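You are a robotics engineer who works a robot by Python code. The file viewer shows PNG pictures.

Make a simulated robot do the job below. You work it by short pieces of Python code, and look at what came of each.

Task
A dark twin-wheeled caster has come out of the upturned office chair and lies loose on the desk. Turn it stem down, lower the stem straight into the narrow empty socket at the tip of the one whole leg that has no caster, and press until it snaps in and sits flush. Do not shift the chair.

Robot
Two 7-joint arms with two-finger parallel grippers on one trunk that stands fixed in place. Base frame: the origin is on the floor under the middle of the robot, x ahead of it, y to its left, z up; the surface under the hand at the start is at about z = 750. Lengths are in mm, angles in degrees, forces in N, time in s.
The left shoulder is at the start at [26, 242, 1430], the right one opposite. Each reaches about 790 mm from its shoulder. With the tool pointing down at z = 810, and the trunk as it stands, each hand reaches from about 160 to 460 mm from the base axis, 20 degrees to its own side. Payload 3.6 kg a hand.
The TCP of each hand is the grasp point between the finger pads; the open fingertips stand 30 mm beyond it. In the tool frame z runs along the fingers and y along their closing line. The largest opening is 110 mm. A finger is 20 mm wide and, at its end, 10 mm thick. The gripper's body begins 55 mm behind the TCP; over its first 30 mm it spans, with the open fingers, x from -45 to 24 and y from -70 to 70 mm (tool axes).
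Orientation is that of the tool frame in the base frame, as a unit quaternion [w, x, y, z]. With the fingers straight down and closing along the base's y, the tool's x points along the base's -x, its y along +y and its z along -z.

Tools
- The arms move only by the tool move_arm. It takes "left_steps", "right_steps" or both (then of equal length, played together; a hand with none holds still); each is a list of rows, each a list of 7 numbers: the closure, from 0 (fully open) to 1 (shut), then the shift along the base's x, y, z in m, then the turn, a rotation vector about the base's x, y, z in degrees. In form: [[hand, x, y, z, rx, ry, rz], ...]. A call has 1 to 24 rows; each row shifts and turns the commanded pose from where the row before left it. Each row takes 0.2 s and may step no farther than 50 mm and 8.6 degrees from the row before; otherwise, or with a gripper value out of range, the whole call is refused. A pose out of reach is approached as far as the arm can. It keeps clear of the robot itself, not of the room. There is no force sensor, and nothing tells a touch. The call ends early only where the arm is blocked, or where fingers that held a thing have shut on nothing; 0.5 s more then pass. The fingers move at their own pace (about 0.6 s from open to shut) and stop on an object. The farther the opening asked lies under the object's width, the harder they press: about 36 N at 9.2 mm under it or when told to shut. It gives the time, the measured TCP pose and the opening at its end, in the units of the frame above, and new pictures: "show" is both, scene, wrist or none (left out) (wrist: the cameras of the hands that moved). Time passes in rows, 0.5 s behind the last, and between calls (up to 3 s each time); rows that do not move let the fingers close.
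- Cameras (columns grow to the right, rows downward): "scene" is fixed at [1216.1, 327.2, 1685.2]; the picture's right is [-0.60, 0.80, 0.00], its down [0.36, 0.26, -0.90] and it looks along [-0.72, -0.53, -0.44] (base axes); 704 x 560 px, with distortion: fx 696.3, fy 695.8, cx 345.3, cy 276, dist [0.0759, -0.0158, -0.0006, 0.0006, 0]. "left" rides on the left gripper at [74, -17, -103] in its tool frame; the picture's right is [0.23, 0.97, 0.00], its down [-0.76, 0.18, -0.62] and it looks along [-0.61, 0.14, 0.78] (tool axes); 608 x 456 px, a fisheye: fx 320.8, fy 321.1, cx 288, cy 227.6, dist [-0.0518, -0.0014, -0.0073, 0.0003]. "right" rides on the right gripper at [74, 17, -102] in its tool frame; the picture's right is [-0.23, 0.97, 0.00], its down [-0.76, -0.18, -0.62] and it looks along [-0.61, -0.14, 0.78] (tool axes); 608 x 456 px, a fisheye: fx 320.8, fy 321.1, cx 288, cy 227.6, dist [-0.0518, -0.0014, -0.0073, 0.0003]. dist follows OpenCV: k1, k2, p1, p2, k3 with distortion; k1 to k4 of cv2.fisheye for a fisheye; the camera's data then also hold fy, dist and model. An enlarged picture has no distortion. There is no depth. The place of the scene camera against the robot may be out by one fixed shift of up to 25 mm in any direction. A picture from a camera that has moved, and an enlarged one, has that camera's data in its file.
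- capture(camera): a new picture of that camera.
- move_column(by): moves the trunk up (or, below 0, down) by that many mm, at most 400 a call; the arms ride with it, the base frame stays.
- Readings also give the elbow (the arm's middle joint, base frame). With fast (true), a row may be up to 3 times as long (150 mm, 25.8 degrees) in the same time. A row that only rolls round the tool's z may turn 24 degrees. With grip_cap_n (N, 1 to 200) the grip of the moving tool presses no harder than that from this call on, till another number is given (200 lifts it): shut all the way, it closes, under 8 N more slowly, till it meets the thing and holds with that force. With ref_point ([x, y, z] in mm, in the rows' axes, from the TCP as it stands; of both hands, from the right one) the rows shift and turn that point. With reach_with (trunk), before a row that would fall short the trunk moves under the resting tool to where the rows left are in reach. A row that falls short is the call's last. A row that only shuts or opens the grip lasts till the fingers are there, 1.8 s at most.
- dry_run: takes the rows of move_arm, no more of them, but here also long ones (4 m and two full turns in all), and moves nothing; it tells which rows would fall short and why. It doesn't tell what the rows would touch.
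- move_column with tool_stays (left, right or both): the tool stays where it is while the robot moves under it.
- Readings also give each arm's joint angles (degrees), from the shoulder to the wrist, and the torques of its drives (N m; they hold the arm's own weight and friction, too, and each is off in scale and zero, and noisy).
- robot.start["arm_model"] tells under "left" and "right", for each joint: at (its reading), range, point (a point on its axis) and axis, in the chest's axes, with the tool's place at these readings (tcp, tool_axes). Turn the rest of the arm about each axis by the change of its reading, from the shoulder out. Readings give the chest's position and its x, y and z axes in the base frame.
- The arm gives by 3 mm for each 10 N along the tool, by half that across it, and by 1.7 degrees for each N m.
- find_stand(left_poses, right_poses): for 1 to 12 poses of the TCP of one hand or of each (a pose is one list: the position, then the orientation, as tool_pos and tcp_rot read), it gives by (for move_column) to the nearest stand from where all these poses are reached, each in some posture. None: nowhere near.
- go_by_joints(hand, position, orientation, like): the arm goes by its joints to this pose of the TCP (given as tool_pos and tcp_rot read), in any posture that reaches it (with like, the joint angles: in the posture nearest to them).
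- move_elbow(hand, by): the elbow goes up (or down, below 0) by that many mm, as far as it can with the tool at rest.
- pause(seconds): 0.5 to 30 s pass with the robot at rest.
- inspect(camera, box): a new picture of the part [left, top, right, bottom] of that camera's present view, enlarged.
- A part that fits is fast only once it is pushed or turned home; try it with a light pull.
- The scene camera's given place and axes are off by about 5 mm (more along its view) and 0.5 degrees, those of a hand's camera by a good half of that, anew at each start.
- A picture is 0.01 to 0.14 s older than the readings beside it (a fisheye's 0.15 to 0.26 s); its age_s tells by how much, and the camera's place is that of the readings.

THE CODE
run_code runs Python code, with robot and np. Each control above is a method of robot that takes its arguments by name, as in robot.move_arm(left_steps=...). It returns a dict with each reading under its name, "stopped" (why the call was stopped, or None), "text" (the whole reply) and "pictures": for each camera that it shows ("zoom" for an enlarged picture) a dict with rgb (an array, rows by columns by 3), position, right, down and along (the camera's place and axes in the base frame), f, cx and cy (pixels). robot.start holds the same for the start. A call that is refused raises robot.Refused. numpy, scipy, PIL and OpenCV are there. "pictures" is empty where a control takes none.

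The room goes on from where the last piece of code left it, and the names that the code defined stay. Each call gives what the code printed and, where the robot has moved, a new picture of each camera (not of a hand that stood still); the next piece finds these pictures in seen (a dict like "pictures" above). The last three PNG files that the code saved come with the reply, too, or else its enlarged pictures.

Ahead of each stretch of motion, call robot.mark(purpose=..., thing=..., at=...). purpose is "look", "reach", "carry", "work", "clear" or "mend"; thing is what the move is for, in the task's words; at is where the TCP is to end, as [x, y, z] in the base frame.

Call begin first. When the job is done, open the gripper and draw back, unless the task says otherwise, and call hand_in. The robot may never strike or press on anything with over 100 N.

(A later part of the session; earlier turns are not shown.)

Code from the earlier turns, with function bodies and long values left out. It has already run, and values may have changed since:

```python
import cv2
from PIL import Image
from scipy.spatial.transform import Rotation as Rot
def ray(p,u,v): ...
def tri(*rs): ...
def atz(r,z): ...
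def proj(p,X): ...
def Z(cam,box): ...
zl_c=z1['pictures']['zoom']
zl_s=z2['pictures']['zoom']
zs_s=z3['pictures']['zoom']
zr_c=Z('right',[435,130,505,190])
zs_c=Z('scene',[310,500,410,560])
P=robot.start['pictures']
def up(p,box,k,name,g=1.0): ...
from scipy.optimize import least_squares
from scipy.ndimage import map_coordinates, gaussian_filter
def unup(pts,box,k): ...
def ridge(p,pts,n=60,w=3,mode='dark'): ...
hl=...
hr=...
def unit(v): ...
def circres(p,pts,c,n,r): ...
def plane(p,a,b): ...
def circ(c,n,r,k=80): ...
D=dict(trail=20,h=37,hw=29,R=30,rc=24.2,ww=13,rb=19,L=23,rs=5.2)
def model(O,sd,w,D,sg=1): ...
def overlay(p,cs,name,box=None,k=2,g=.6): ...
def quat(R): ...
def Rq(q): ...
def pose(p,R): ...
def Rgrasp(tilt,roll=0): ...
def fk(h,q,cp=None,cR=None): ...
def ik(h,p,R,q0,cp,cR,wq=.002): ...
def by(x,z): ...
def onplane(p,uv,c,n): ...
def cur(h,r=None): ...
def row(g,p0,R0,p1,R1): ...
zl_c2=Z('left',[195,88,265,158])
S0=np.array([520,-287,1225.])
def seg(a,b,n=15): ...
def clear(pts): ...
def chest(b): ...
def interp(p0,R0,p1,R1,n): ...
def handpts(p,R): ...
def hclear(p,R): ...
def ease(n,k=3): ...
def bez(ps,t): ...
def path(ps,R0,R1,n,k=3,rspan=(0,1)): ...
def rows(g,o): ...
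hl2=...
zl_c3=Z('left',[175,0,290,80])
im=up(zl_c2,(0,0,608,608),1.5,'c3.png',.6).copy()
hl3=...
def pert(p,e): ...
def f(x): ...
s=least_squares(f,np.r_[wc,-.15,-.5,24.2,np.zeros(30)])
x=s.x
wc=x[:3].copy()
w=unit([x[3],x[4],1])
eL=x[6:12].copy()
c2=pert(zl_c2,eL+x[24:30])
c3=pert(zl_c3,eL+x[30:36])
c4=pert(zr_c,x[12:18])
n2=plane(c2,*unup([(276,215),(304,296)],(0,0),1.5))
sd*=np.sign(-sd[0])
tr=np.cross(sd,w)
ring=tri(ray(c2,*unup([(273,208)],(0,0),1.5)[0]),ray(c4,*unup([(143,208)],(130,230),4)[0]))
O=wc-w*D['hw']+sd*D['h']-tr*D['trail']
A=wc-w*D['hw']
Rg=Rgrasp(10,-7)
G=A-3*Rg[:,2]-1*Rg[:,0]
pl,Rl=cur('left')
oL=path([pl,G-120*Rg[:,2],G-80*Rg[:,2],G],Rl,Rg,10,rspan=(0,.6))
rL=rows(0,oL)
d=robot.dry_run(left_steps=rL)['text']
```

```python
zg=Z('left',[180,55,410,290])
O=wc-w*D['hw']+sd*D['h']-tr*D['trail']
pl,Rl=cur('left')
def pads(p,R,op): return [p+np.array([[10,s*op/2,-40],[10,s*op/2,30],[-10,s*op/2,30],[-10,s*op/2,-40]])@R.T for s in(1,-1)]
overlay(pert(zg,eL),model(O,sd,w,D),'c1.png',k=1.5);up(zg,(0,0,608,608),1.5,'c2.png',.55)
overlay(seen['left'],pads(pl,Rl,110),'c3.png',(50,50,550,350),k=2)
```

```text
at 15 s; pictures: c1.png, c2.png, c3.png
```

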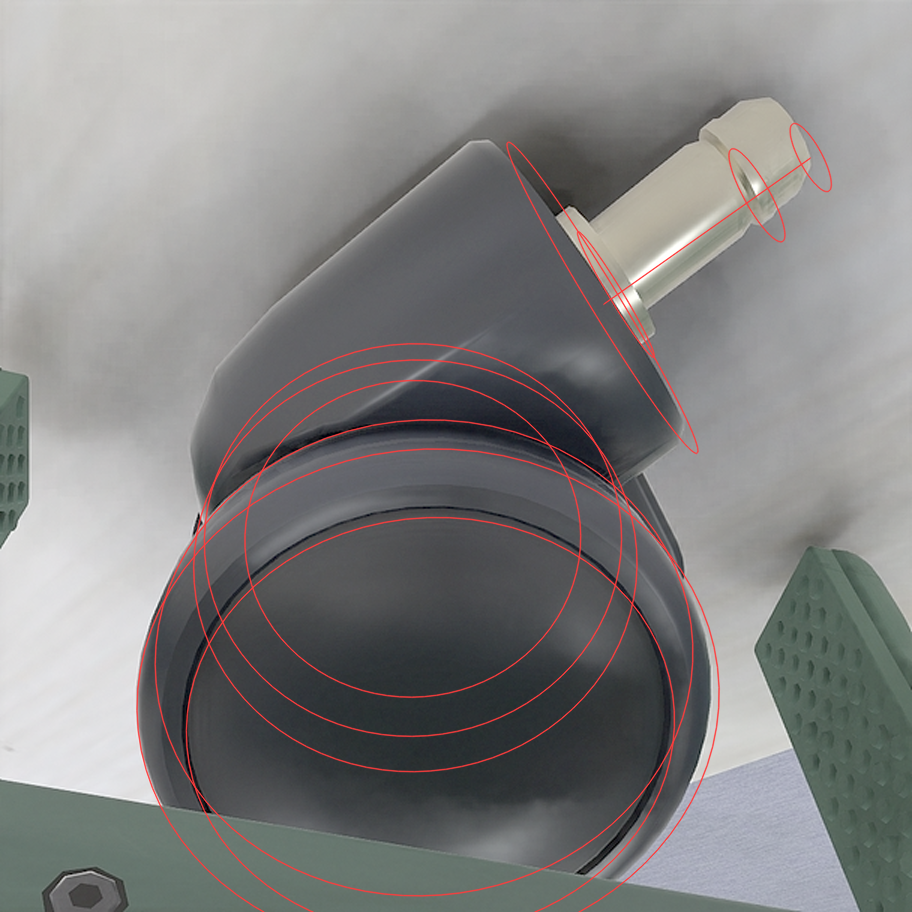

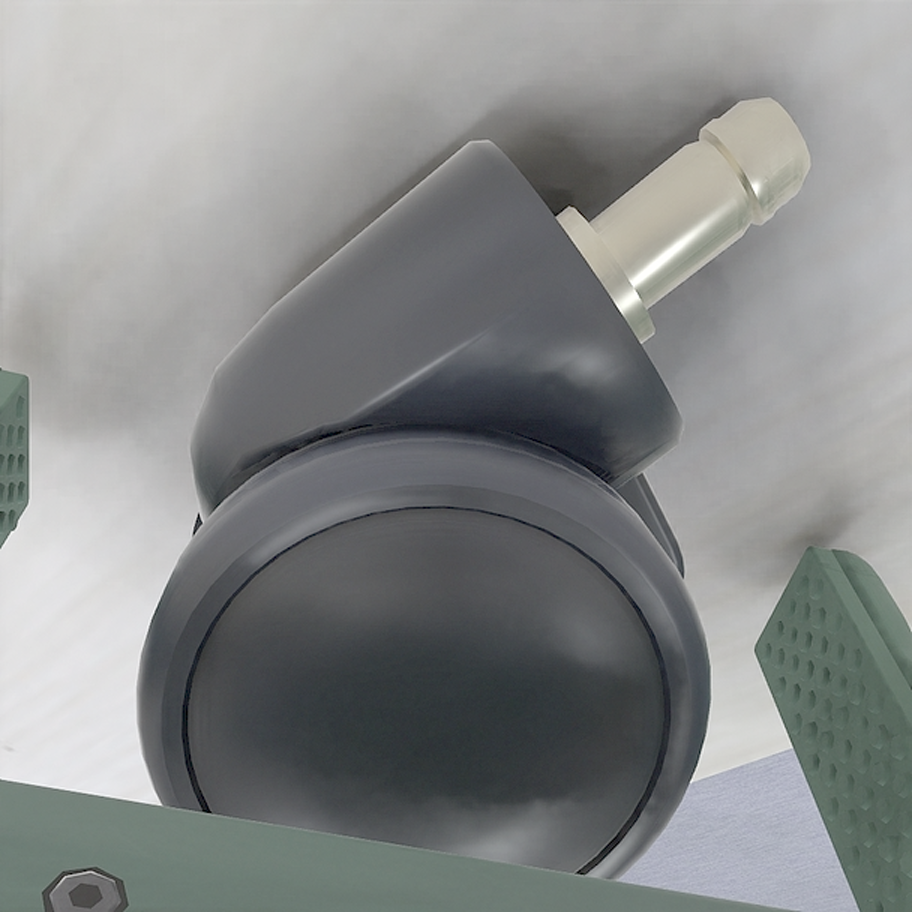

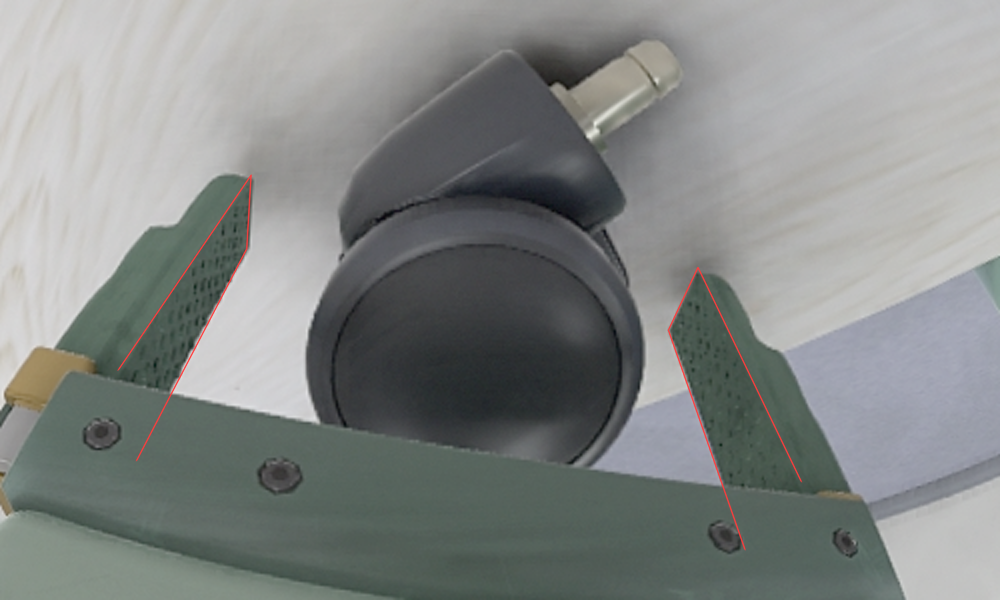

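```python
robot.mark(purpose='reach',thing='loose caster',at=G.tolist())
st=robot.move_arm(left_steps=[[1,0,0,0,0,0,0]]);print(st['text'])
zg2=Z('left',[180,55,410,290]);up(zg2,(0,0,608,608),1.5,'c2.png',.55)
```

```text
clock: 16.4
left_tool_pos: [543.9, -104.3, 789.5]
left_tcp_rot: [0.134, -0.614, 0.775, 0.068]
left_opening: 66.9
left_joint angles: [126.5, -21.0, -115.5, 62.2, -104.2, 102.0, -57.4]
left_joint torques: [15.46, 1.6, 3.73, -2.52, -0.32, -0.37, 0.3]
left_elbow: [424.0, 104.0, 1054.6]
right_tool_pos: [229.9, -595.4, 1523.7]
right_tcp_rot: [-0.023, -0.024, 0.721, -0.692]
right_opening: 110.3
right_joint angles: [169.6, 10.7, 17.3, 48.9, 61.1, 85.8, 43.3]
right_joint torques: [4.73, -3.51, -1.7, -1.53, 0.23, -0.75, 0.0]
right_elbow: [287.4, -307.8, 1266.3]
left joints allow a turn about the tool's z of: [110.0, -250.0]
trunk travel left (down, up): [-111.0, 652.0]
chest position: [131.3, -0.3, 997.7]
chest axes: [[0.9316, 0.0001, -0.3636], [0.0, 1.0, 0.0003], [0.3636, -0.0003, 0.9316]]
at 16 s; pictures: scene, left, c2.png
```

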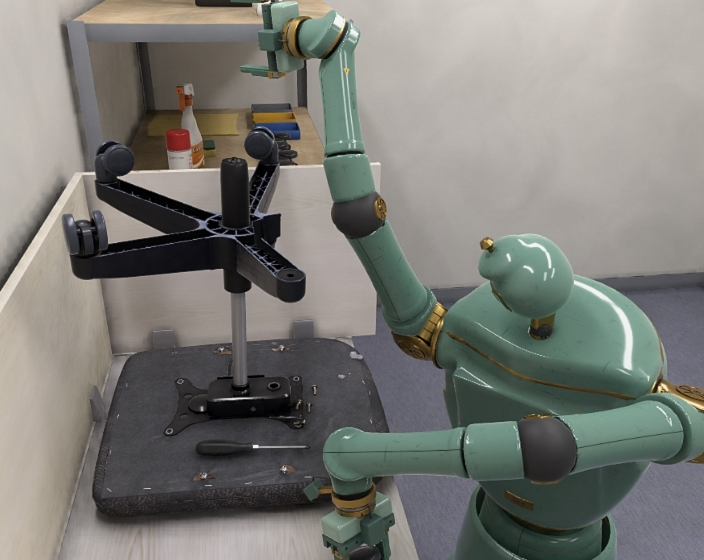

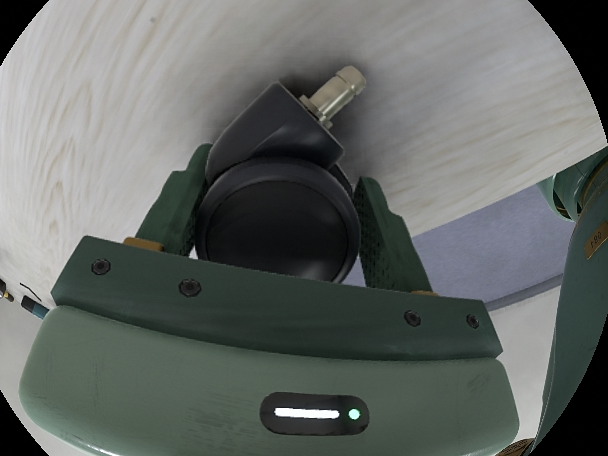

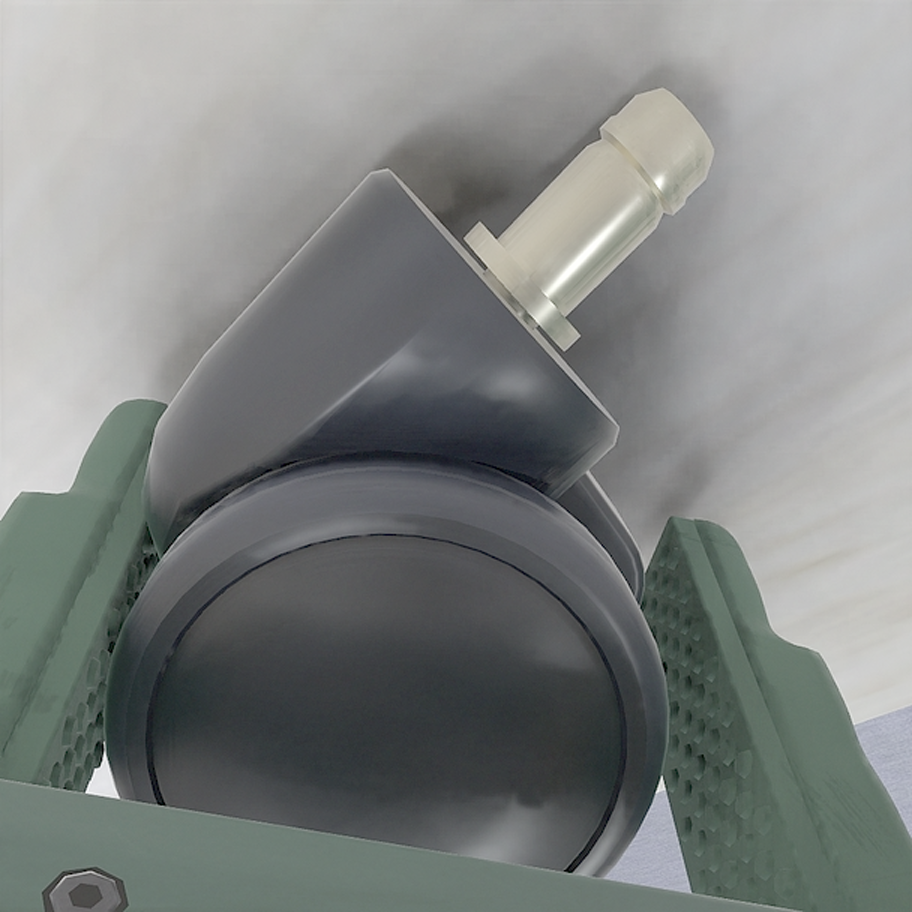

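```python
def totool(p,r=None):
    pl,Rl=cur('left',r);q=dict(p);q['position']=Rl.T@(p['position']-pl)
    for k in('right','down','along'): q[k]=Rl.T@p[k]
    return q
tg2=totool(zg2);print({a:b for a,b in tg2.items() if a!='rgb'})
CT={k:tg2[k].copy() for k in('position','right','down','along')}
def T(p): q=dict(p);q.update(CT);return q
def snap(p,pts,wd=3,mode='dark',dens=4,sig=.7):
    # refine a polyline along its normals
    from scipy.interpolate import splprep,splev
    pts=np.array(pts,float);g=gaussian_filter((p['rgb'].astype(float)/255)**.55,(sig,sig,0))
    tck,u=splprep(pts.T,s=0,k=min(3,len(pts)-1));uu=np.linspace(0,1,dens*len(pts))
    Q=np.array(splev(uu,tck)).T;Dq=np.array(splev(uu,tck,der=1)).T;o=[]
    for q,d in zip(Q,Dq):
        n=unit([-d[1],d[0]]);s=np.arange(-wd,wd+.01,.1)
        v=np.stack([map_coordinates(g[...,c],[q[1]+s*n[1],q[0]+s*n[0]],order=3) for c in range(3)],1)
        i=np.argmin(v.mean(1)) if mode=='dark' else np.argmax(np.linalg.norm(np.gradient(v,axis=0),axis=1))
        o.append(q+s[i]*n)
    return np.array(o)
U=lambda pts:unup(pts,(0,0),1.5)
def feats(p,hub,s1,s2,col,b1):
    return dict(p=p,hub=snap(p,U(hub)),stem=np.vstack([snap(p,U(s1),2,'edge'),snap(p,U(s2),2,'edge')]),col=U(col),boss=snap(p,U(b1),2,'edge'))
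F1=feats(T(zg),[(200,795),(185,710),(215,615),(300,540),(430,506),(550,535),(635,605),(668,700),(650,795),(595,862)],[(597,217),(690,145)],[(655,302),(745,232)],[(575,207),(654,333)],[(290,291),(450,158)])
F2=feats(T(zg2),[(158,795),(150,710),(185,627),(270,560),(390,534),(500,560),(585,630),(626,720),(615,805),(580,860)],[(505,232),(585,150)],[(572,310),(655,222)],[(479,221),(580,335)],[(225,332),(355,190)])
def cylres(p,pts,c,n,r):
    o=[]
    for u,v in pts:
        O_,d=ray(p,u,v);o.append(abs((c-O_)@unit(np.cross(d,n)))-r)
    return o
def ptcirc(p,pts,c,n,r):
    C=circ(c,n,r,720);o=[]
    for u,v in pts:
        O_,d=ray(p,u,v);o.append(np.linalg.norm(np.cross(C-O_,d),axis=1).min())
    return o
def axial(p,uv,c,n):
    o,d=ray(p,*uv);t=np.linalg.lstsq(np.stack([n,-d],1),o-c,rcond=None)[0];return t[0]
def resid(F,x,dm,R0):
    R=Rot.from_rotvec(x[3:6]).as_matrix()@R0;s_,t_,w_=R.T;A_=x[:3];trail,hw,rs,rb,hc=dm
    ax=A_-t_*trail
    return np.r_[circres(F['p'],F['hub'],A_+hw*w_,w_,24.24),cylres(F['p'],F['stem'],ax,s_,rs),cylres(F['p'],F['boss'],ax,s_,rb),[axial(F['p'],uv,ax,s_)-hc for uv in F['col']]]
pl,Rl=cur('left');R0=Rl.T@np.stack([sd,tr,w],1);A0=Rl.T@(A-pl)
def f(x): return np.r_[resid(F1,x[:6],x[12:],R0)/.1,resid(F2,x[6:12],x[12:],R0)/.1,(x[12:]-[20.5,27,5.2,18.5,40])/[.7,1,.5,1,2]]
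s=least_squares(f,np.r_[A0,0,0,0,A0,0,0,0,20.5,27,5.2,18.5,40]);x=s.x;print(x,np.std(s.fun));print(A0,R0)
for k in (0,6): print(x[k:k+3],'\n',Rot.from_rotvec(x[k+3:k+6]).as_matrix()@R0)
dm=x[12:].copy();At=x[6:9].copy();Ct=Rot.from_rotvec(x[9:12]).as_matrix()@R0
D.update(trail=dm[0],hw=dm[1],rs=dm[2],rb=dm[3],h=dm[4]-3)
Ot=At+Ct[:,0]*D['h']-Ct[:,1]*D['trail']
overlay(T(zg2),model(Ot,Ct[:,0],Ct[:,2],D)+pads(np.zeros(3),np.eye(3),66.9),'c1.png',k=1.5)
for sy in(1,-1):
    for sx in (10,-10): 
        v=Ct.T@(np.array([sx,sy*33.5,At[2]])-Ot);print(sy,sx,'t',v[1],'h',-v[0])
```

```text
{'position': array([  74.39 ,  -16.798, -101.864]), 'right': array([ 0.23 ,  0.973, -0.001]), 'down': array([-0.761,  0.179, -0.624]), 'along': array([-0.607,  0.144,  0.782]), 'f': 702.9, 'cx': 282.8, 'cy': 459.7, 'age_s': 0.181}
[ 1.316 -0.534  3.696  0.019 -0.009 -0.037 -2.544 -3.14   3.616  0.012 -0.015 -0.164 20.323 25.722  5.318 18.856 41.426] 0.6912499520190911
[-0.848  0.106  2.987] [[ 0.73  -0.661  0.176]
 [ 0.672  0.741 -0.001]
 [ 0.13  -0.119 -0.984]]
[ 1.316 -0.534  3.696] 
 [[ 0.753 -0.632  0.185]
 [ 0.641  0.767  0.011]
 [ 0.149 -0.11  -0.983]]
[-2.544 -3.14   3.616] 
 [[ 0.827 -0.53   0.188]
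 [ 0.542  0.84  -0.019]
 [ 0.148 -0.118 -0.982]]
1 10 t 44.46036971040736 h 8.185991363236958
1 -10 t 55.05113569191005 h 24.727888939023284
-1 10 t -11.824127042763326 h 44.51021777195597
-1 -10 t -1.2333610612606445 h 61.052115347742294
at 16 s; pictures: c1.png
```

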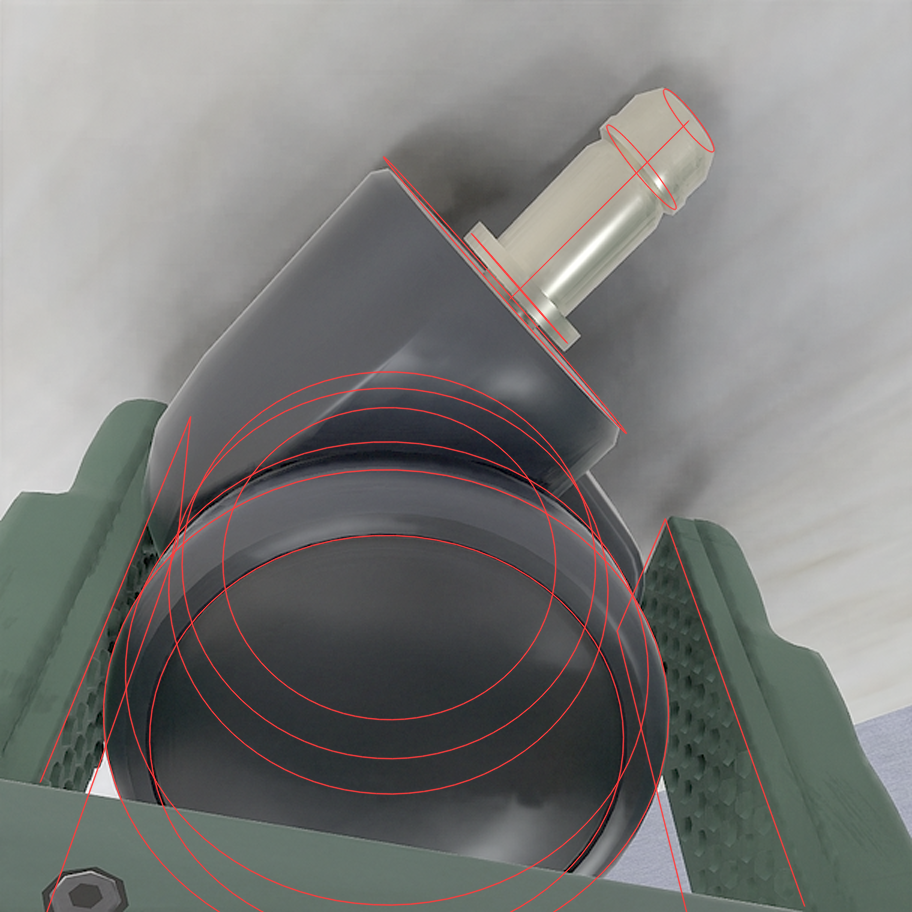

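```python
r=robot.inspect(camera='left',box=[180,55,410,290]);print(r['text']);zg3=r['pictures']['zoom']
def shift(a,b,box):
    g=lambda p:cv2.cvtColor(p['rgb'],cv2.COLOR_RGB2GRAY).astype(np.float32)
    t=g(a)[box[1]:box[3],box[0]:box[2]];m=cv2.matchTemplate(g(b),t,cv2.TM_CCOEFF_NORMED);j,i=np.unravel_index(m.argmax(),m.shape)
    sub=lambda a,b,c:.5*(a-c)/(a-2*b+c)
    return i-box[0]+sub(*m[j,i-1:i+2]),j-box[1]+sub(*m[j-1:j+2,i]),m.max()
print(shift(zg2,zg3,(340,60,480,200)))
# socket: refine from both start views
def ell(c,a,b,th=0,n=12):
    t=np.linspace(0,2*np.pi,n,endpoint=False);th=np.radians(th);return np.array(c)+np.stack([a*np.cos(t),b*np.sin(t)],1)@np.array([[np.cos(th),np.sin(th)],[-np.sin(th),np.cos(th)]])
zs_s2=Z('scene',[230,220,350,320]);print('chair shift px',shift(zs_s,zs_s2,(260,260,450,380)))
up(zl_s,(270,280,450,440),5,'c1.png',.55);up(zs_s,(260,255,450,375),5,'c2.png',.55)
def Rplace(yaw,Ct,ax=(0,0,-1)):
    s_=unit(ax);w_=-np.array([np.cos(np.radians(yaw)),np.sin(np.radians(yaw)),0]);w_=unit(w_-(w_@s_)*s_);return np.stack([s_,np.cross(s_,w_),w_],1)@Ct.T
def chest(b):
    a=np.interp(-b,[0,100,197,432],[.95,2.5,6.2,21.3]);return np.array([360*np.sin(np.radians(a)),0,1430+b]),Rot.from_euler('y',a,degrees=True).as_matrix()
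for yaw in(-70,-50,-30,-10):
    Rp=Rplace(yaw,Ct);pp=S0+[0,0,3]-Rp@Ot;print(yaw,pp,Rp[:,2],'cam',pp+Rp@CT['position'],'wrist',pp-190*Rp[:,2],np.degrees(Rot.from_matrix(Rp@Rl.T).magnitude()))
    for b in(-300,-200,-100):
        q=np.array(st['left_joint angles']);p1=np.array([490,-70,880.])
        for p,R in interp(pl,Rl,p1,Rl,4): q,e=ik('left',p,R,q,*chest(-432),wq=.05)
        for bb in np.linspace(-432,b,5): q,e=ik('left',p1+[0,0,bb+432],Rl,q,*chest(bb),wq=.05)
        for p,R in interp(p1+[0,0,b+432],Rl,pp,Rp,8): q,e=ik('left',p,R,q,*chest(b),wq=.05)
        print('   ',b,q.round(),round(e,1),fk('left',q,*chest(b))[0][3])
```

```text
2.19 times; it has an f, cx and cy of its own
(np.float64(-0.000768789614085108), np.float64(0.001308860955759883), np.float32(0.99958193))
chair shift px (np.float64(0.05034199357032776), np.float64(-0.005652117542922497), np.float32(0.99573696))
-70 [ 539.352 -275.73  1263.155] [ 0.225 -0.963 -0.148] cam [ 461.239 -182.467 1225.838] wrist [ 496.576  -92.764 1291.327] 134.56646659718746
    -300 [ 114.  -10.  -71.   62.  -90.   33. -161.] 0.2 [ 393.575  159.418 1193.29 ]
    -200 [ 119.  -13. -116.   58. -130.  -18.  -65.] 0.1 [ 339.462  146.97  1331.783]
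    -100 [  97.  -14. -108.   48. -150.  -19.  -64.] 0.1 [ 330.973  139.287 1341.593]
-50 [ 534.331 -269.791 1263.155] [ 0.541 -0.828 -0.148] cam [ 429.03  -208.868 1225.838] wrist [ 431.556 -112.49  1291.327] 118.66783762742965
    -300 [ 134.   -8.  -96.   74. -137.   28.  -79.] 0.0 [ 359.828  167.725 1282.696]
    -200 [ 115.   -9. -102.   73. -161.   25.  -62.] 0.0 [ 348.06   162.976 1321.099]
    -100 [  78.  -11.  -77.   67. -163.   28. -107.] 0.6 [ 328.554  156.044 1260.512]
-30 [ 527.581 -265.928 1263.155] [ 0.791 -0.593 -0.148] cam [ 407.794 -244.694 1225.838] wrist [ 377.204 -153.264 1291.327] 103.60202768150262
    -300 [ 145.  -16. -102.   75. -145.   53.  -66.] 0.0 [ 319.533  129.076 1317.602]
    -200 [ 129.  -19. -113.   75. -162.   51.  -50.] 0.0 [ 308.191  116.172 1371.185]
    -100 [ 116.  -22. -120.   69. -163.   45.  -46.] 31.1 [ 298.301  101.715 1425.672]
-10 [ 519.916 -264.606 1263.155] [ 0.947 -0.287 -0.148] cam [ 400.091 -285.622 1225.838] wrist [ 340.075 -210.168 1291.327] 89.8607417937533
    -300 [ 137.  -22.  -90.   71. -163.   88.  -83.] 16.5 [ 328.587   98.117 1283.141]
    -200 [ 126.  -22. -105.   74. -163.   78.  -67.] 25.8 [ 305.953   98.993 1358.351]
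    -100 [ 116.  -22. -115.   74. -163.   70.  -56.] 53.1 [ 296.706  100.624 1428.381]
at 16 s; pictures: c1.png, c2.png
```

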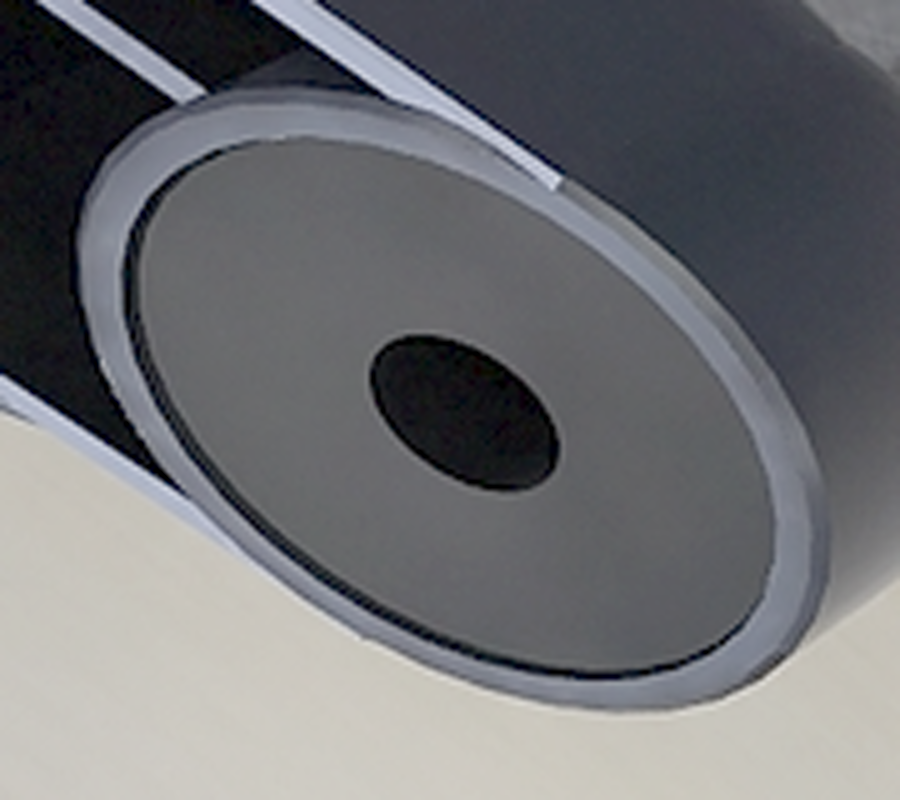

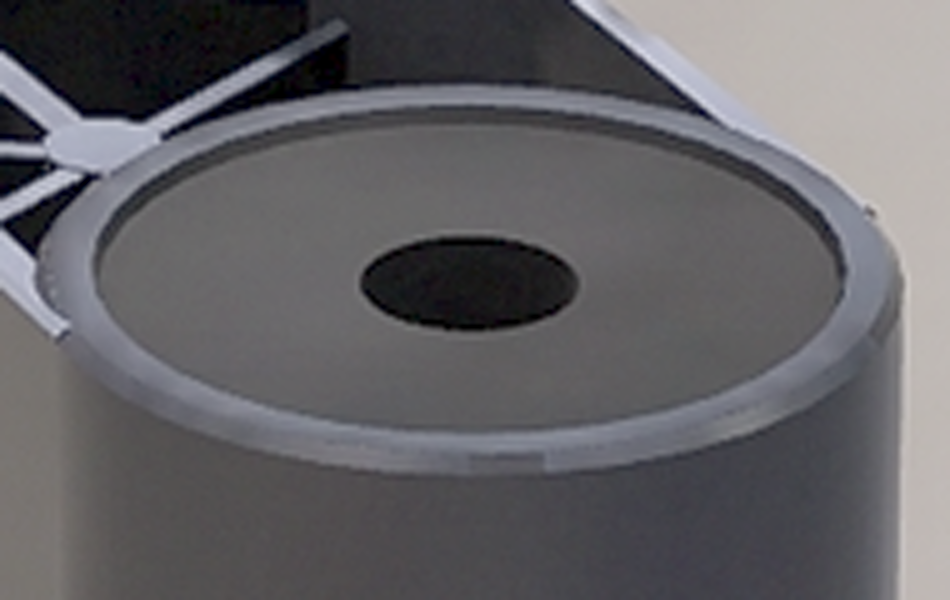

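```python
YAW=-36
Rp=Rplace(YAW,Ct);pl,Rl=cur('left')
Ra=Rot.from_rotvec(Rot.from_matrix(Rp@Rl.T).as_rotvec()*.55).as_matrix()@Rl;pa=np.array([540,-110,1060.])
oL=path([pl,pl+[-6,8,100],pa],Rl,Ra,12,rspan=(.12,1));rL=rows(1,oL)
q=np.array(st['left_joint angles'])
for p,R in oL:
    q,e=ik('left',p,R,q,*chest(-432),wq=.05);pts,_=fk('left',q,*chest(-432));print(q.round(),round(e,1),pts[3].round(),pts[5].round(),np.round(hclear(p,R)))
for b in(-380,-330,-280):
    q,e=ik('left',pa+[0,0,b+432],Ra,q,*chest(b),wq=.05);print(q.round(),e,np.round(hclear(pa+[0,0,b+432],Ra)))
o,d=ray(seen['scene'],527,275);print('head',o-d*o[1]/d[1])
d=robot.dry_run(left_steps=rL)['text'];print(d)
if 'every row' in d:
    robot.mark(purpose='carry',thing='loose caster',at=(pa+[0,0,150]).tolist())
    st=robot.move_arm(left_steps=rL);print(st['text'])
    zg4=Z('left',[180,55,410,290]);print(shift(zg2,zg4,(385,110,440,200)))
```

```text
rows 12 max mm 27.090628662328136 max deg 6.750581204841261
[ 126.  -21. -115.   62. -104.  102.  -57.] 0.0 [ 424.  105. 1052.] [ 520. -156.  971.] [314. 635.]
[ 128.  -21. -115.   63. -104.  103.  -58.] 0.0 [ 423.  107. 1058.] [ 520. -155.  980.] [306. 635.]
[ 130.  -20. -114.   63. -103.  104.  -59.] 0.0 [ 422.  109. 1070.] [ 519. -154.  998.] [288. 635.]
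[ 134.  -18. -112.   68. -104.  103.  -59.] 0.0 [ 418.  118. 1093.] [ 503. -150. 1023.] [265. 628.]
[ 138.  -16. -110.   74. -106.  101.  -58.] 0.0 [ 413.  128. 1115.] [ 484. -144. 1047.] [246. 620.]
[ 142.  -14. -109.   79. -108.   99.  -59.] 0.0 [ 406.  137. 1136.] [ 467. -138. 1069.] [229. 613.]
[ 146.  -13. -107.   83. -111.   98.  -59.] 0.0 [ 399.  147. 1154.] [ 450. -131. 1090.] [206. 608.]
[ 149.  -11. -105.   86. -113.   96.  -60.] 0.0 [ 391.  157. 1171.] [ 435. -122. 1109.] [181. 604.]
[ 152.   -8. -104.   89. -115.   94.  -61.] 0.0 [ 383.  168. 1186.] [ 422. -113. 1128.] [158. 602.]
[ 155.   -6. -103.   92. -117.   91.  -63.] 0.0 [ 376.  180. 1198.] [ 410. -103. 1145.] [139. 601.]
[ 157.   -4. -101.   94. -119.   88.  -65.] 0.0 [ 369.  192. 1209.] [ 401.  -92. 1162.] [123. 602.]
[ 158.   -2. -100.   95. -120.   87.  -66.] 0.0 [ 365.  200. 1215.] [ 396.  -85. 1172.] [116. 603.]
[ 159.   -2. -100.   96. -121.   85.  -67.] 0.0 [ 363.  204. 1217.] [ 393.  -81. 1177.] [113. 604.]
[ 154.   -2. -101.   93. -121.   83.  -68.] 0.004454509078881453 [100. 604.]
[ 150.   -2. -103.   90. -120.   81.  -70.] 0.004884474143041087 [101. 604.]
[ 145.   -3. -104.   86. -119.   79.  -72.] 0.005616987057008378 [108. 605.]
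head [ 336.189    0.    1239.916]
every row is in reach
clock: 19.3
left_tool_pos: [540.7, -111.0, 1061.7]
left_tcp_rot: [0.383, -0.276, 0.856, -0.21]
left_opening: 66.9
left_joint angles: [157.3, -1.3, -97.8, 95.6, -123.4, 88.6, -68.3]
left_joint torques: [12.08, 4.82, 4.0, -4.8, -0.88, -0.85, 0.27]
left_elbow: [368.6, 208.4, 1210.1]
right_tool_pos: [229.5, -595.4, 1523.7]
right_tcp_rot: [-0.023, -0.024, 0.721, -0.692]
right_opening: 110.3
right_joint angles: [169.9, 10.7, 17.3, 48.6, 61.0, 85.8, 43.4]
right_joint torques: [4.54, -3.9, -1.56, -1.6, 0.21, -0.72, 0.0]
right_elbow: [286.4, -306.3, 1265.4]
left joints allow a turn about the tool's z of: [110.0, -260.0]
trunk travel left (down, up): [-111.0, 652.0]
chest position: [131.4, -0.2, 997.2]
chest axes: [[0.9313, 0.0001, -0.3642], [0.0, 1.0, 0.0002], [0.3642, -0.0002, 0.9313]]
(np.float64(-238.3776807487011), np.float64(41.615214973688126), np.float32(0.74654067))
at 19 s; pictures: scene, left, 262_zoom.png
```

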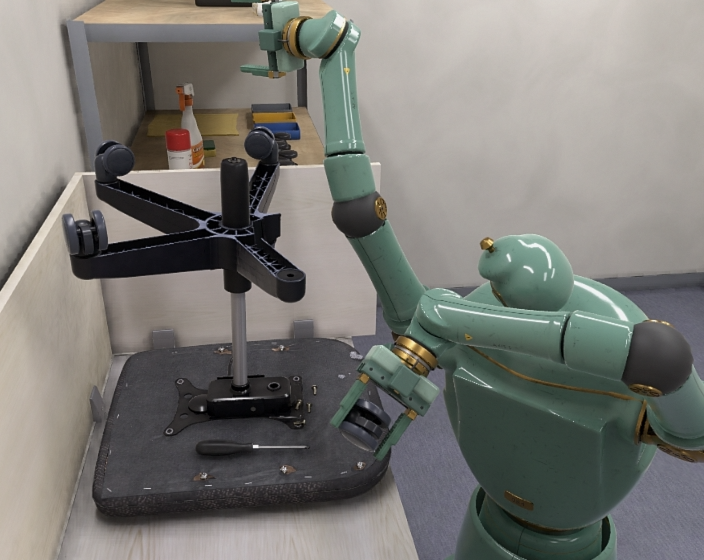

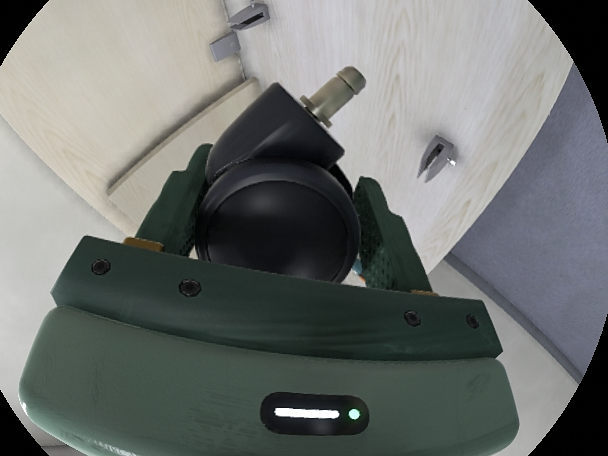

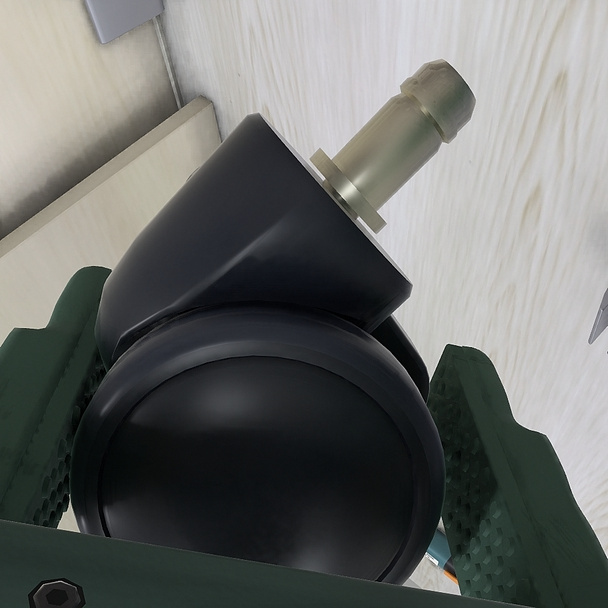

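```python
sa=st;zs_a=Z('scene',[315,375,435,475])
robot.mark(purpose='carry',thing='loose caster',at=[540,-111,1222])
st=robot.move_column(by=160);print(st['text'])
sb=st;pl,Rl=cur('left');u,v=proj(P['scene'],pl)[0]
zs_b=Z('scene',[u-55,v-45,u+55,v+45]);zg5=Z('left',[180,55,410,290])
up(zg5,(0,0,608,608),1.5,'c1.png',.55)
overlay(zs_b,[c@Rl.T+pl for c in model(Ot,Ct[:,0],Ct[:,2],D)]+pads(pl,Rl,66.9),'c2.png',k=1.5)
```

```text
clock: 21.8
left_tool_pos: [542.3, -109.6, 1219.8]
left_tcp_rot: [0.383, -0.277, 0.855, -0.214]
left_opening: 66.9
left_joint angles: [145.2, -3.5, -106.9, 84.6, -116.4, 75.9, -71.4]
left_joint torques: [14.14, 4.26, 4.22, -5.46, -0.81, -0.77, 0.23]
left_elbow: [306.5, 194.4, 1369.1]
right_tool_pos: [230.6, -594.6, 1682.6]
right_tcp_rot: [-0.023, -0.023, 0.719, -0.694]
right_opening: 110.3
right_joint angles: [154.4, 9.8, 20.4, 43.5, 57.2, 84.0, 54.2]
right_joint torques: [7.22, -3.03, -1.83, -0.67, 0.02, -0.75, 0.05]
right_elbow: [241.9, -304.4, 1417.4]
trunk travel left (down, up): [-271.0, 492.0]
chest position: [63.7, 0.4, 1156.9]
chest axes: [[0.9844, 0.0001, -0.1759], [-0.0001, 1.0, 0.0002], [0.1759, -0.0002, 0.9844]]
at 22 s; pictures: scene, right, left, c1.png, c2.png
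```

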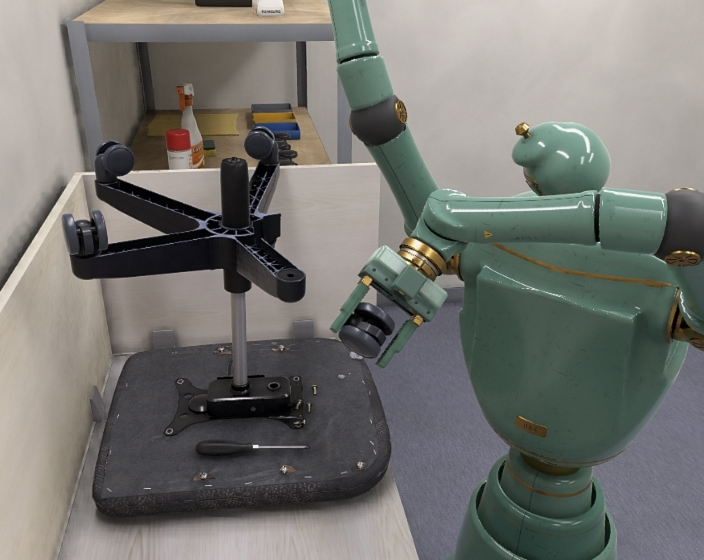

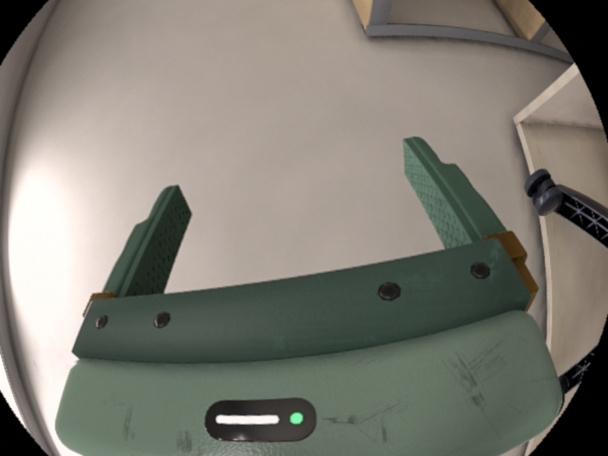

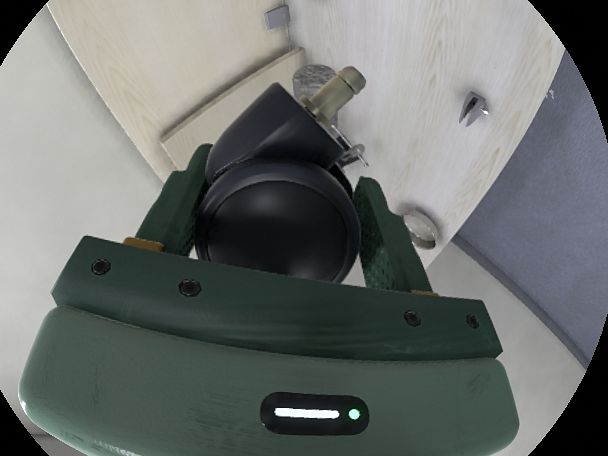

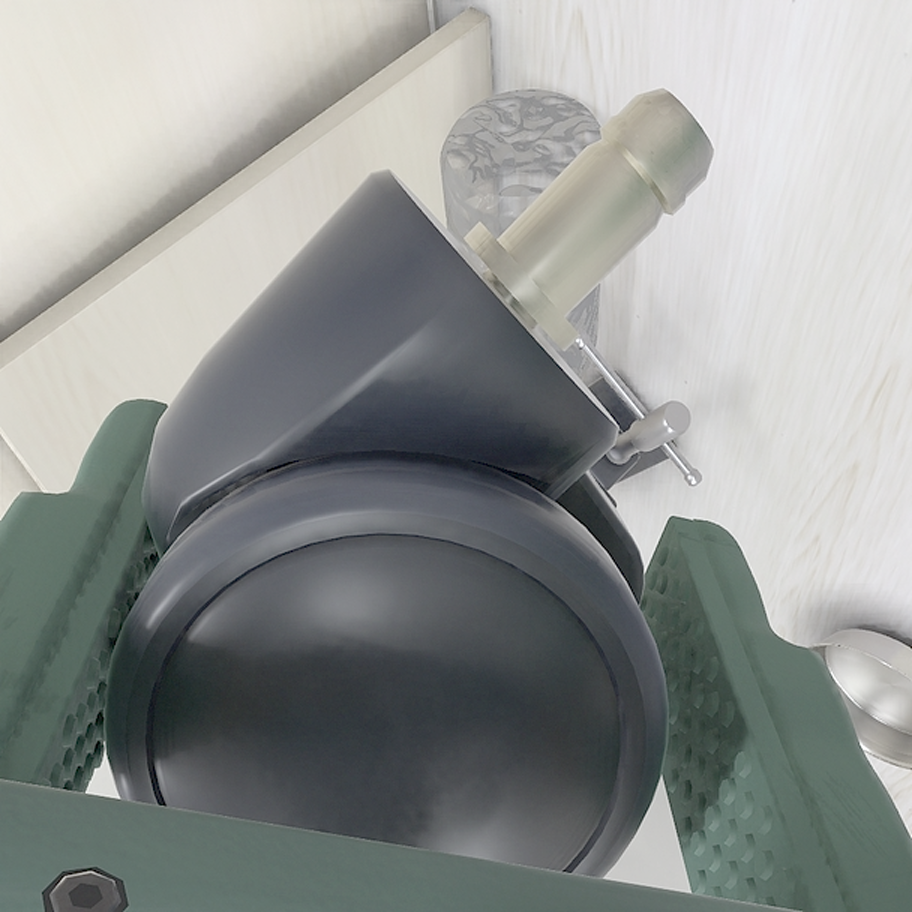

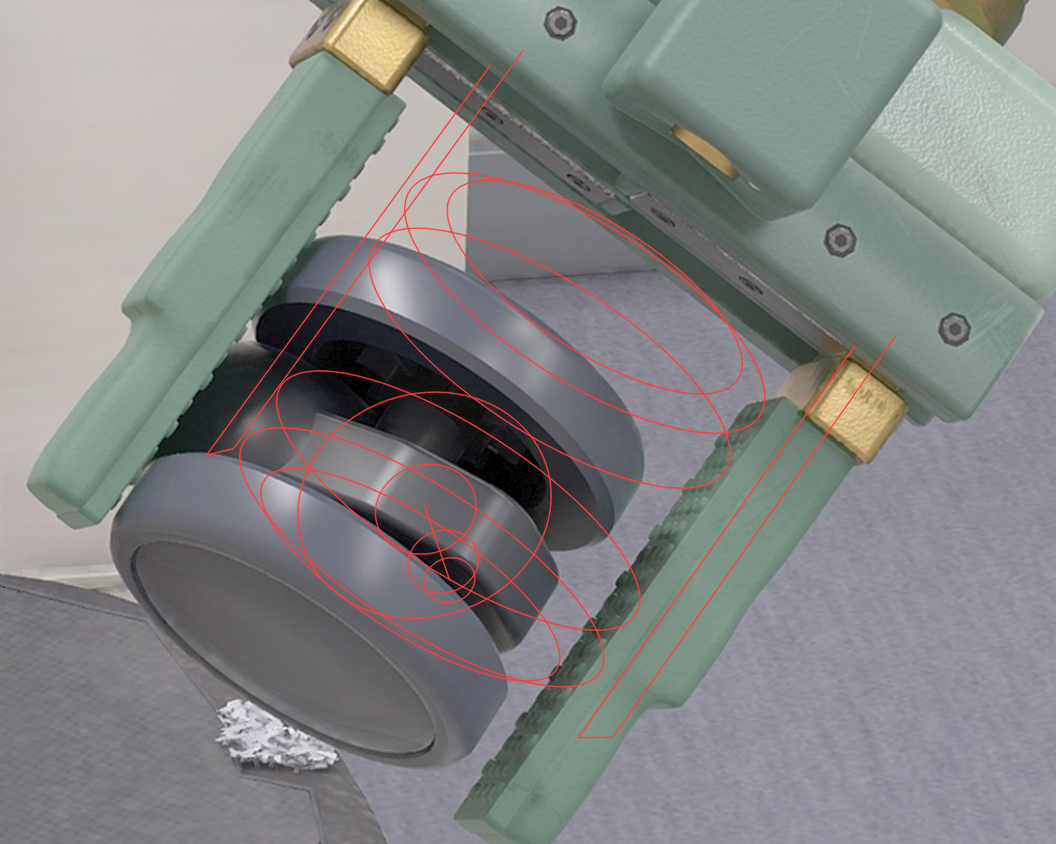

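```python
pa_,Ra_=cur('left',sa)
overlay(zs_a,pads(pa_,Ra_,66.9),'c1.png',k=1.5)
p0,R0_=cur('left',robot.start);overlay(P['scene'],pads(p0,R0_,110),'c2.png',(410,120,570,230),k=6)
p0r,R0r=cur('right',robot.start);overlay(P['scene'],pads(p0r,R0r,110),'c3.png',(240,10,350,100),k=8)
```

```text
at 22 s; pictures: c1.png, c2.png, c3.png
```

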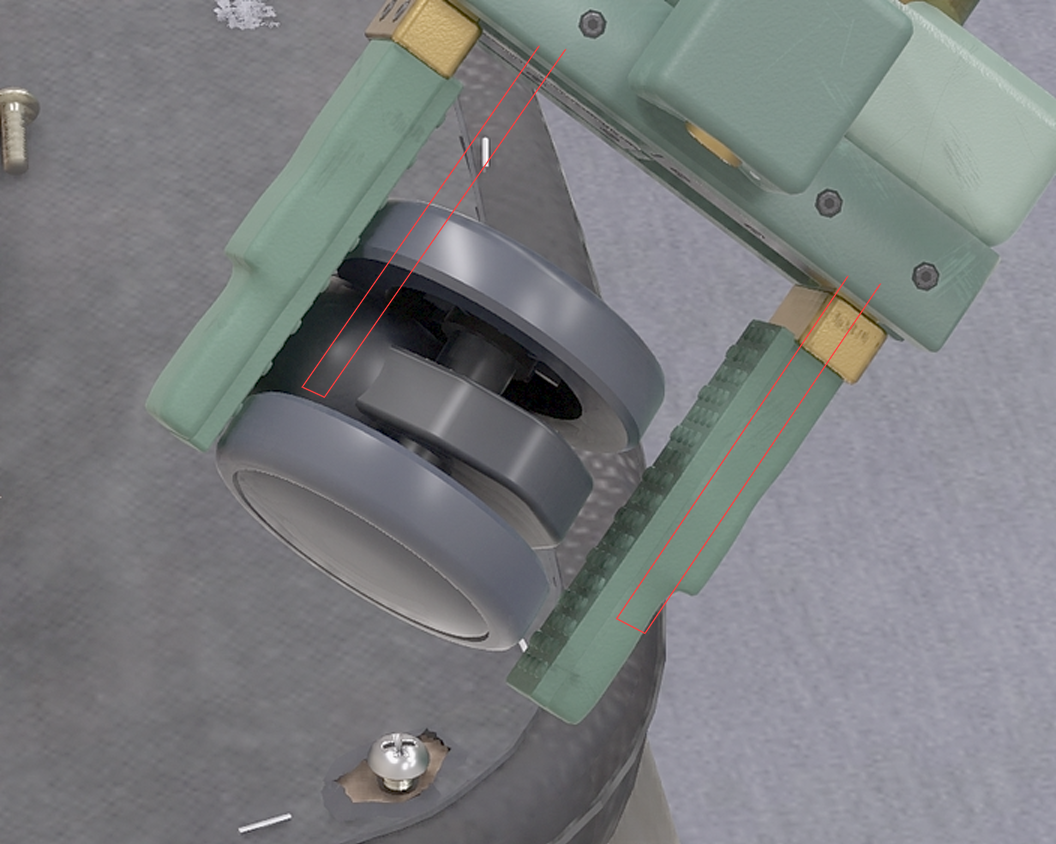

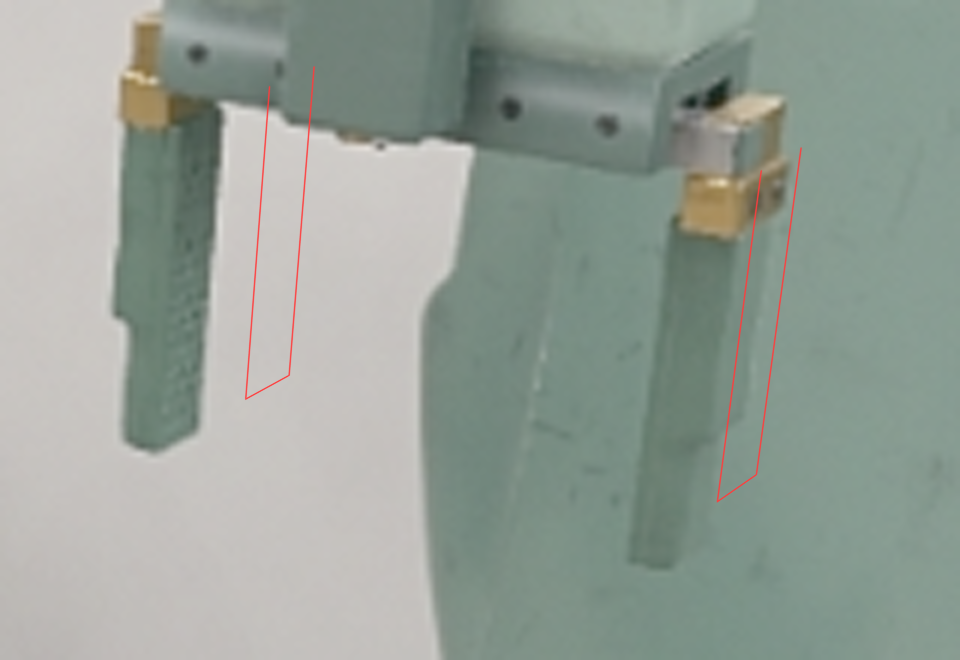

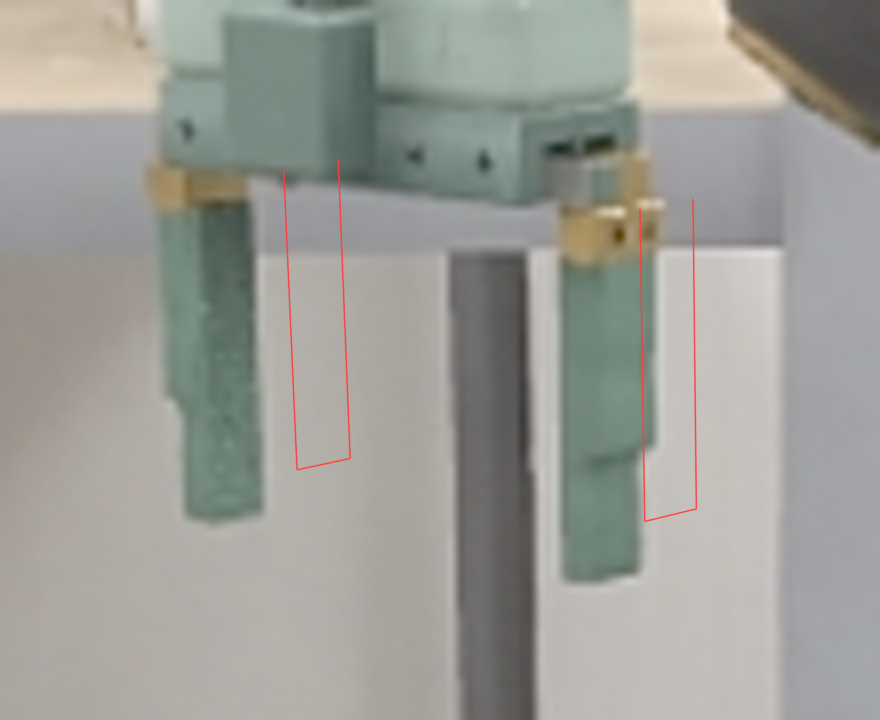

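```python
pb_,Rb_=cur('left',sb)
obs=[]
def add(p,pos,R,op,lst,box,k):
    for (sx,sy),uv in lst: obs.append((p,pos+R@[sx*10,sy*op/2,30],unup([uv],box,k)[0]))
add(zs_b,pb_,Rb_,67.5,[((-1,-1),(80,529)),((1,-1),(103,523)),((1,1),(454,820)),((-1,1),(489,820))],(0,0),1.5)
add(zs_a,pa_,Ra_,67.5,[((-1,-1),(205,451)),((1,1),(506,684)),((-1,1),(533,699))],(0,0),1.5)
add(P['scene'],p0,R0_,110,[((-1,-1),(156,456)),((1,-1),(199,434)),((-1,1),(627,563))],(410,120),6)
add(P['scene'],p0r,R0r,110,[((-1,-1),(211,524)),((1,-1),(264,513)),((-1,1),(562,579))],(240,10),8)
def f(e):
    o=[]
    for p,X,uv in obs:
        o+=list((proj(pert(p,e),X)[0]-uv)/p['f']*np.linalg.norm(X-p['position']))
    X=wc;O_,d=ray(pert(zs_c,e),340,520)
    return np.r_[o,np.cross(X-O_,d)/2,e/np.array([.5]*3+[15]*3)]
s=least_squares(f,np.zeros(6));eS=s.x;print(eS,s.fun)
hs_l=unup([(465,413)],(270,280),5)[0];hs_s=unup([(470,283)],(260,255),5)[0]
for e in (np.zeros(6),eL): print(tri(ray(pert(zl_s,e),*hs_l),ray(pert(zs_s,eS),*hs_s)))
S1=tri(ray(pert(zl_s,eL),*hs_l),ray(pert(zs_s,eS),*hs_s))[0]
rim_s=snap(zs_s,unup([(94,265),(125,200),(220,142),(350,111),(470,104),(600,113),(720,145),(815,205),(847,268),(815,335),(720,390),(600,422),(470,431),(340,422),(220,388),(125,330)],(260,255),5),1.2,'edge',2,.5)
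rim_l=snap(zl_s,unup([(124,270),(150,195),(220,148),(310,135),(420,155),(540,210),(660,308),(745,425),(776,530),(750,618),(680,668),(590,680),(470,658),(350,598),(235,497),(155,385)],(270,280),5),1.2,'edge',2,.5)
def fitc(lst):
    def f(x):
        n=unit([x[3],x[4],1]);return np.r_[np.concatenate([circres(p,h,x[:3],n,x[5]) for p,h in lst]),(x[2]-S1[2]-1.5)]
    s=least_squares(f,[*S1,0,0,19]);print(s.x,np.degrees(s.x[3:5]),np.std(s.fun));return s.x
fitc([(pert(zs_s,eS),rim_s)]);fitc([(pert(zl_s,eL),rim_l)])
# caster axis from scene view b
hb=snap(zs_b,U([(132,570),(150,546),(200,545),(270,570),(350,625),(410,688),(434,735),(420,755),(370,755),(290,725),(210,668),(150,605)]),2)
def f(x):
    n=unit([x[3],x[4],1]);return circres(totool(pert(zs_b,eS),sb),hb,x[:3],n,x[5])+[x[0]+7.4]
s=least_squares(f,[-7,-3,29,-.19,.02,24]);print(s.x,np.std(s.fun),At-25.7*Ct[:,2],Ct[:,2]/Ct[2,2])
```

```text
[ 0.182  0.614 -0.203  7.892 -8.472 -4.577] [ 3.138 -0.404 -3.709  1.185 -0.704 -0.605 -0.906 -0.476  0.274  1.62  -0.904 -0.225 -0.849 -0.132  1.392 -0.054  1.548 -0.482 -0.343 -0.059  0.326
  0.122  0.425  0.033 -1.114  0.244 -0.74  -2.721  1.942  0.365  1.228 -0.407  0.526 -0.565 -0.305]
(array([ 509.631, -272.7  , 1239.775]), [1.4501338889054989, 1.4501338889053752])
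(array([ 509.899, -272.518, 1239.986]), [1.3883678641684523, 1.3883678641685415])
[ 509.488 -274.083 1241.486   -0.022    0.025   19.718] [-1.277  1.435] 0.04463319253108684
[ 508.752 -270.175 1241.495   -0.024    0.006   19.54 ] [-1.389  0.33 ] 0.26185077732131895
[-7.417 -2.901 28.145 -0.21  -0.    24.105] 0.5622254338985889 [-7.387 -2.654 28.851] [-0.192  0.019  1.   ]
at 22 s; pictures: none, as the robot has not moved
```

```python
zc=Z('scene',[150,150,330,400]);up(zc,(0,0,704,563),1.5,'c1.png',.55)
cs=pert(zc,eS)
up(P['left'],(0,0,130,110),8,'c2.png',.55);up(P['right'],(290,100,420,280),5,'c3.png',.55)
e1=snap(zs_s,[(439.5,320),(438.5,390)],3,'edge',10);print(e1[[0,5,10,15,-1]])
l=np.polyfit(e1[:,1],e1[:,0],1);n=plane(pert(zs_s,eS),(np.polyval(l,320),320),(np.polyval(l,390),390));print(n,np.degrees(n[2]))
```

```text
[[440.1   320.009]
 [439.637 338.427]
 [439.374 356.848]
 [439.11  375.269]
 [438.5   390.   ]]
[ 0.622 -0.782  0.036] 2.0390230166621413
at 22 s; pictures: c1.png, c2.png, c3.png
```

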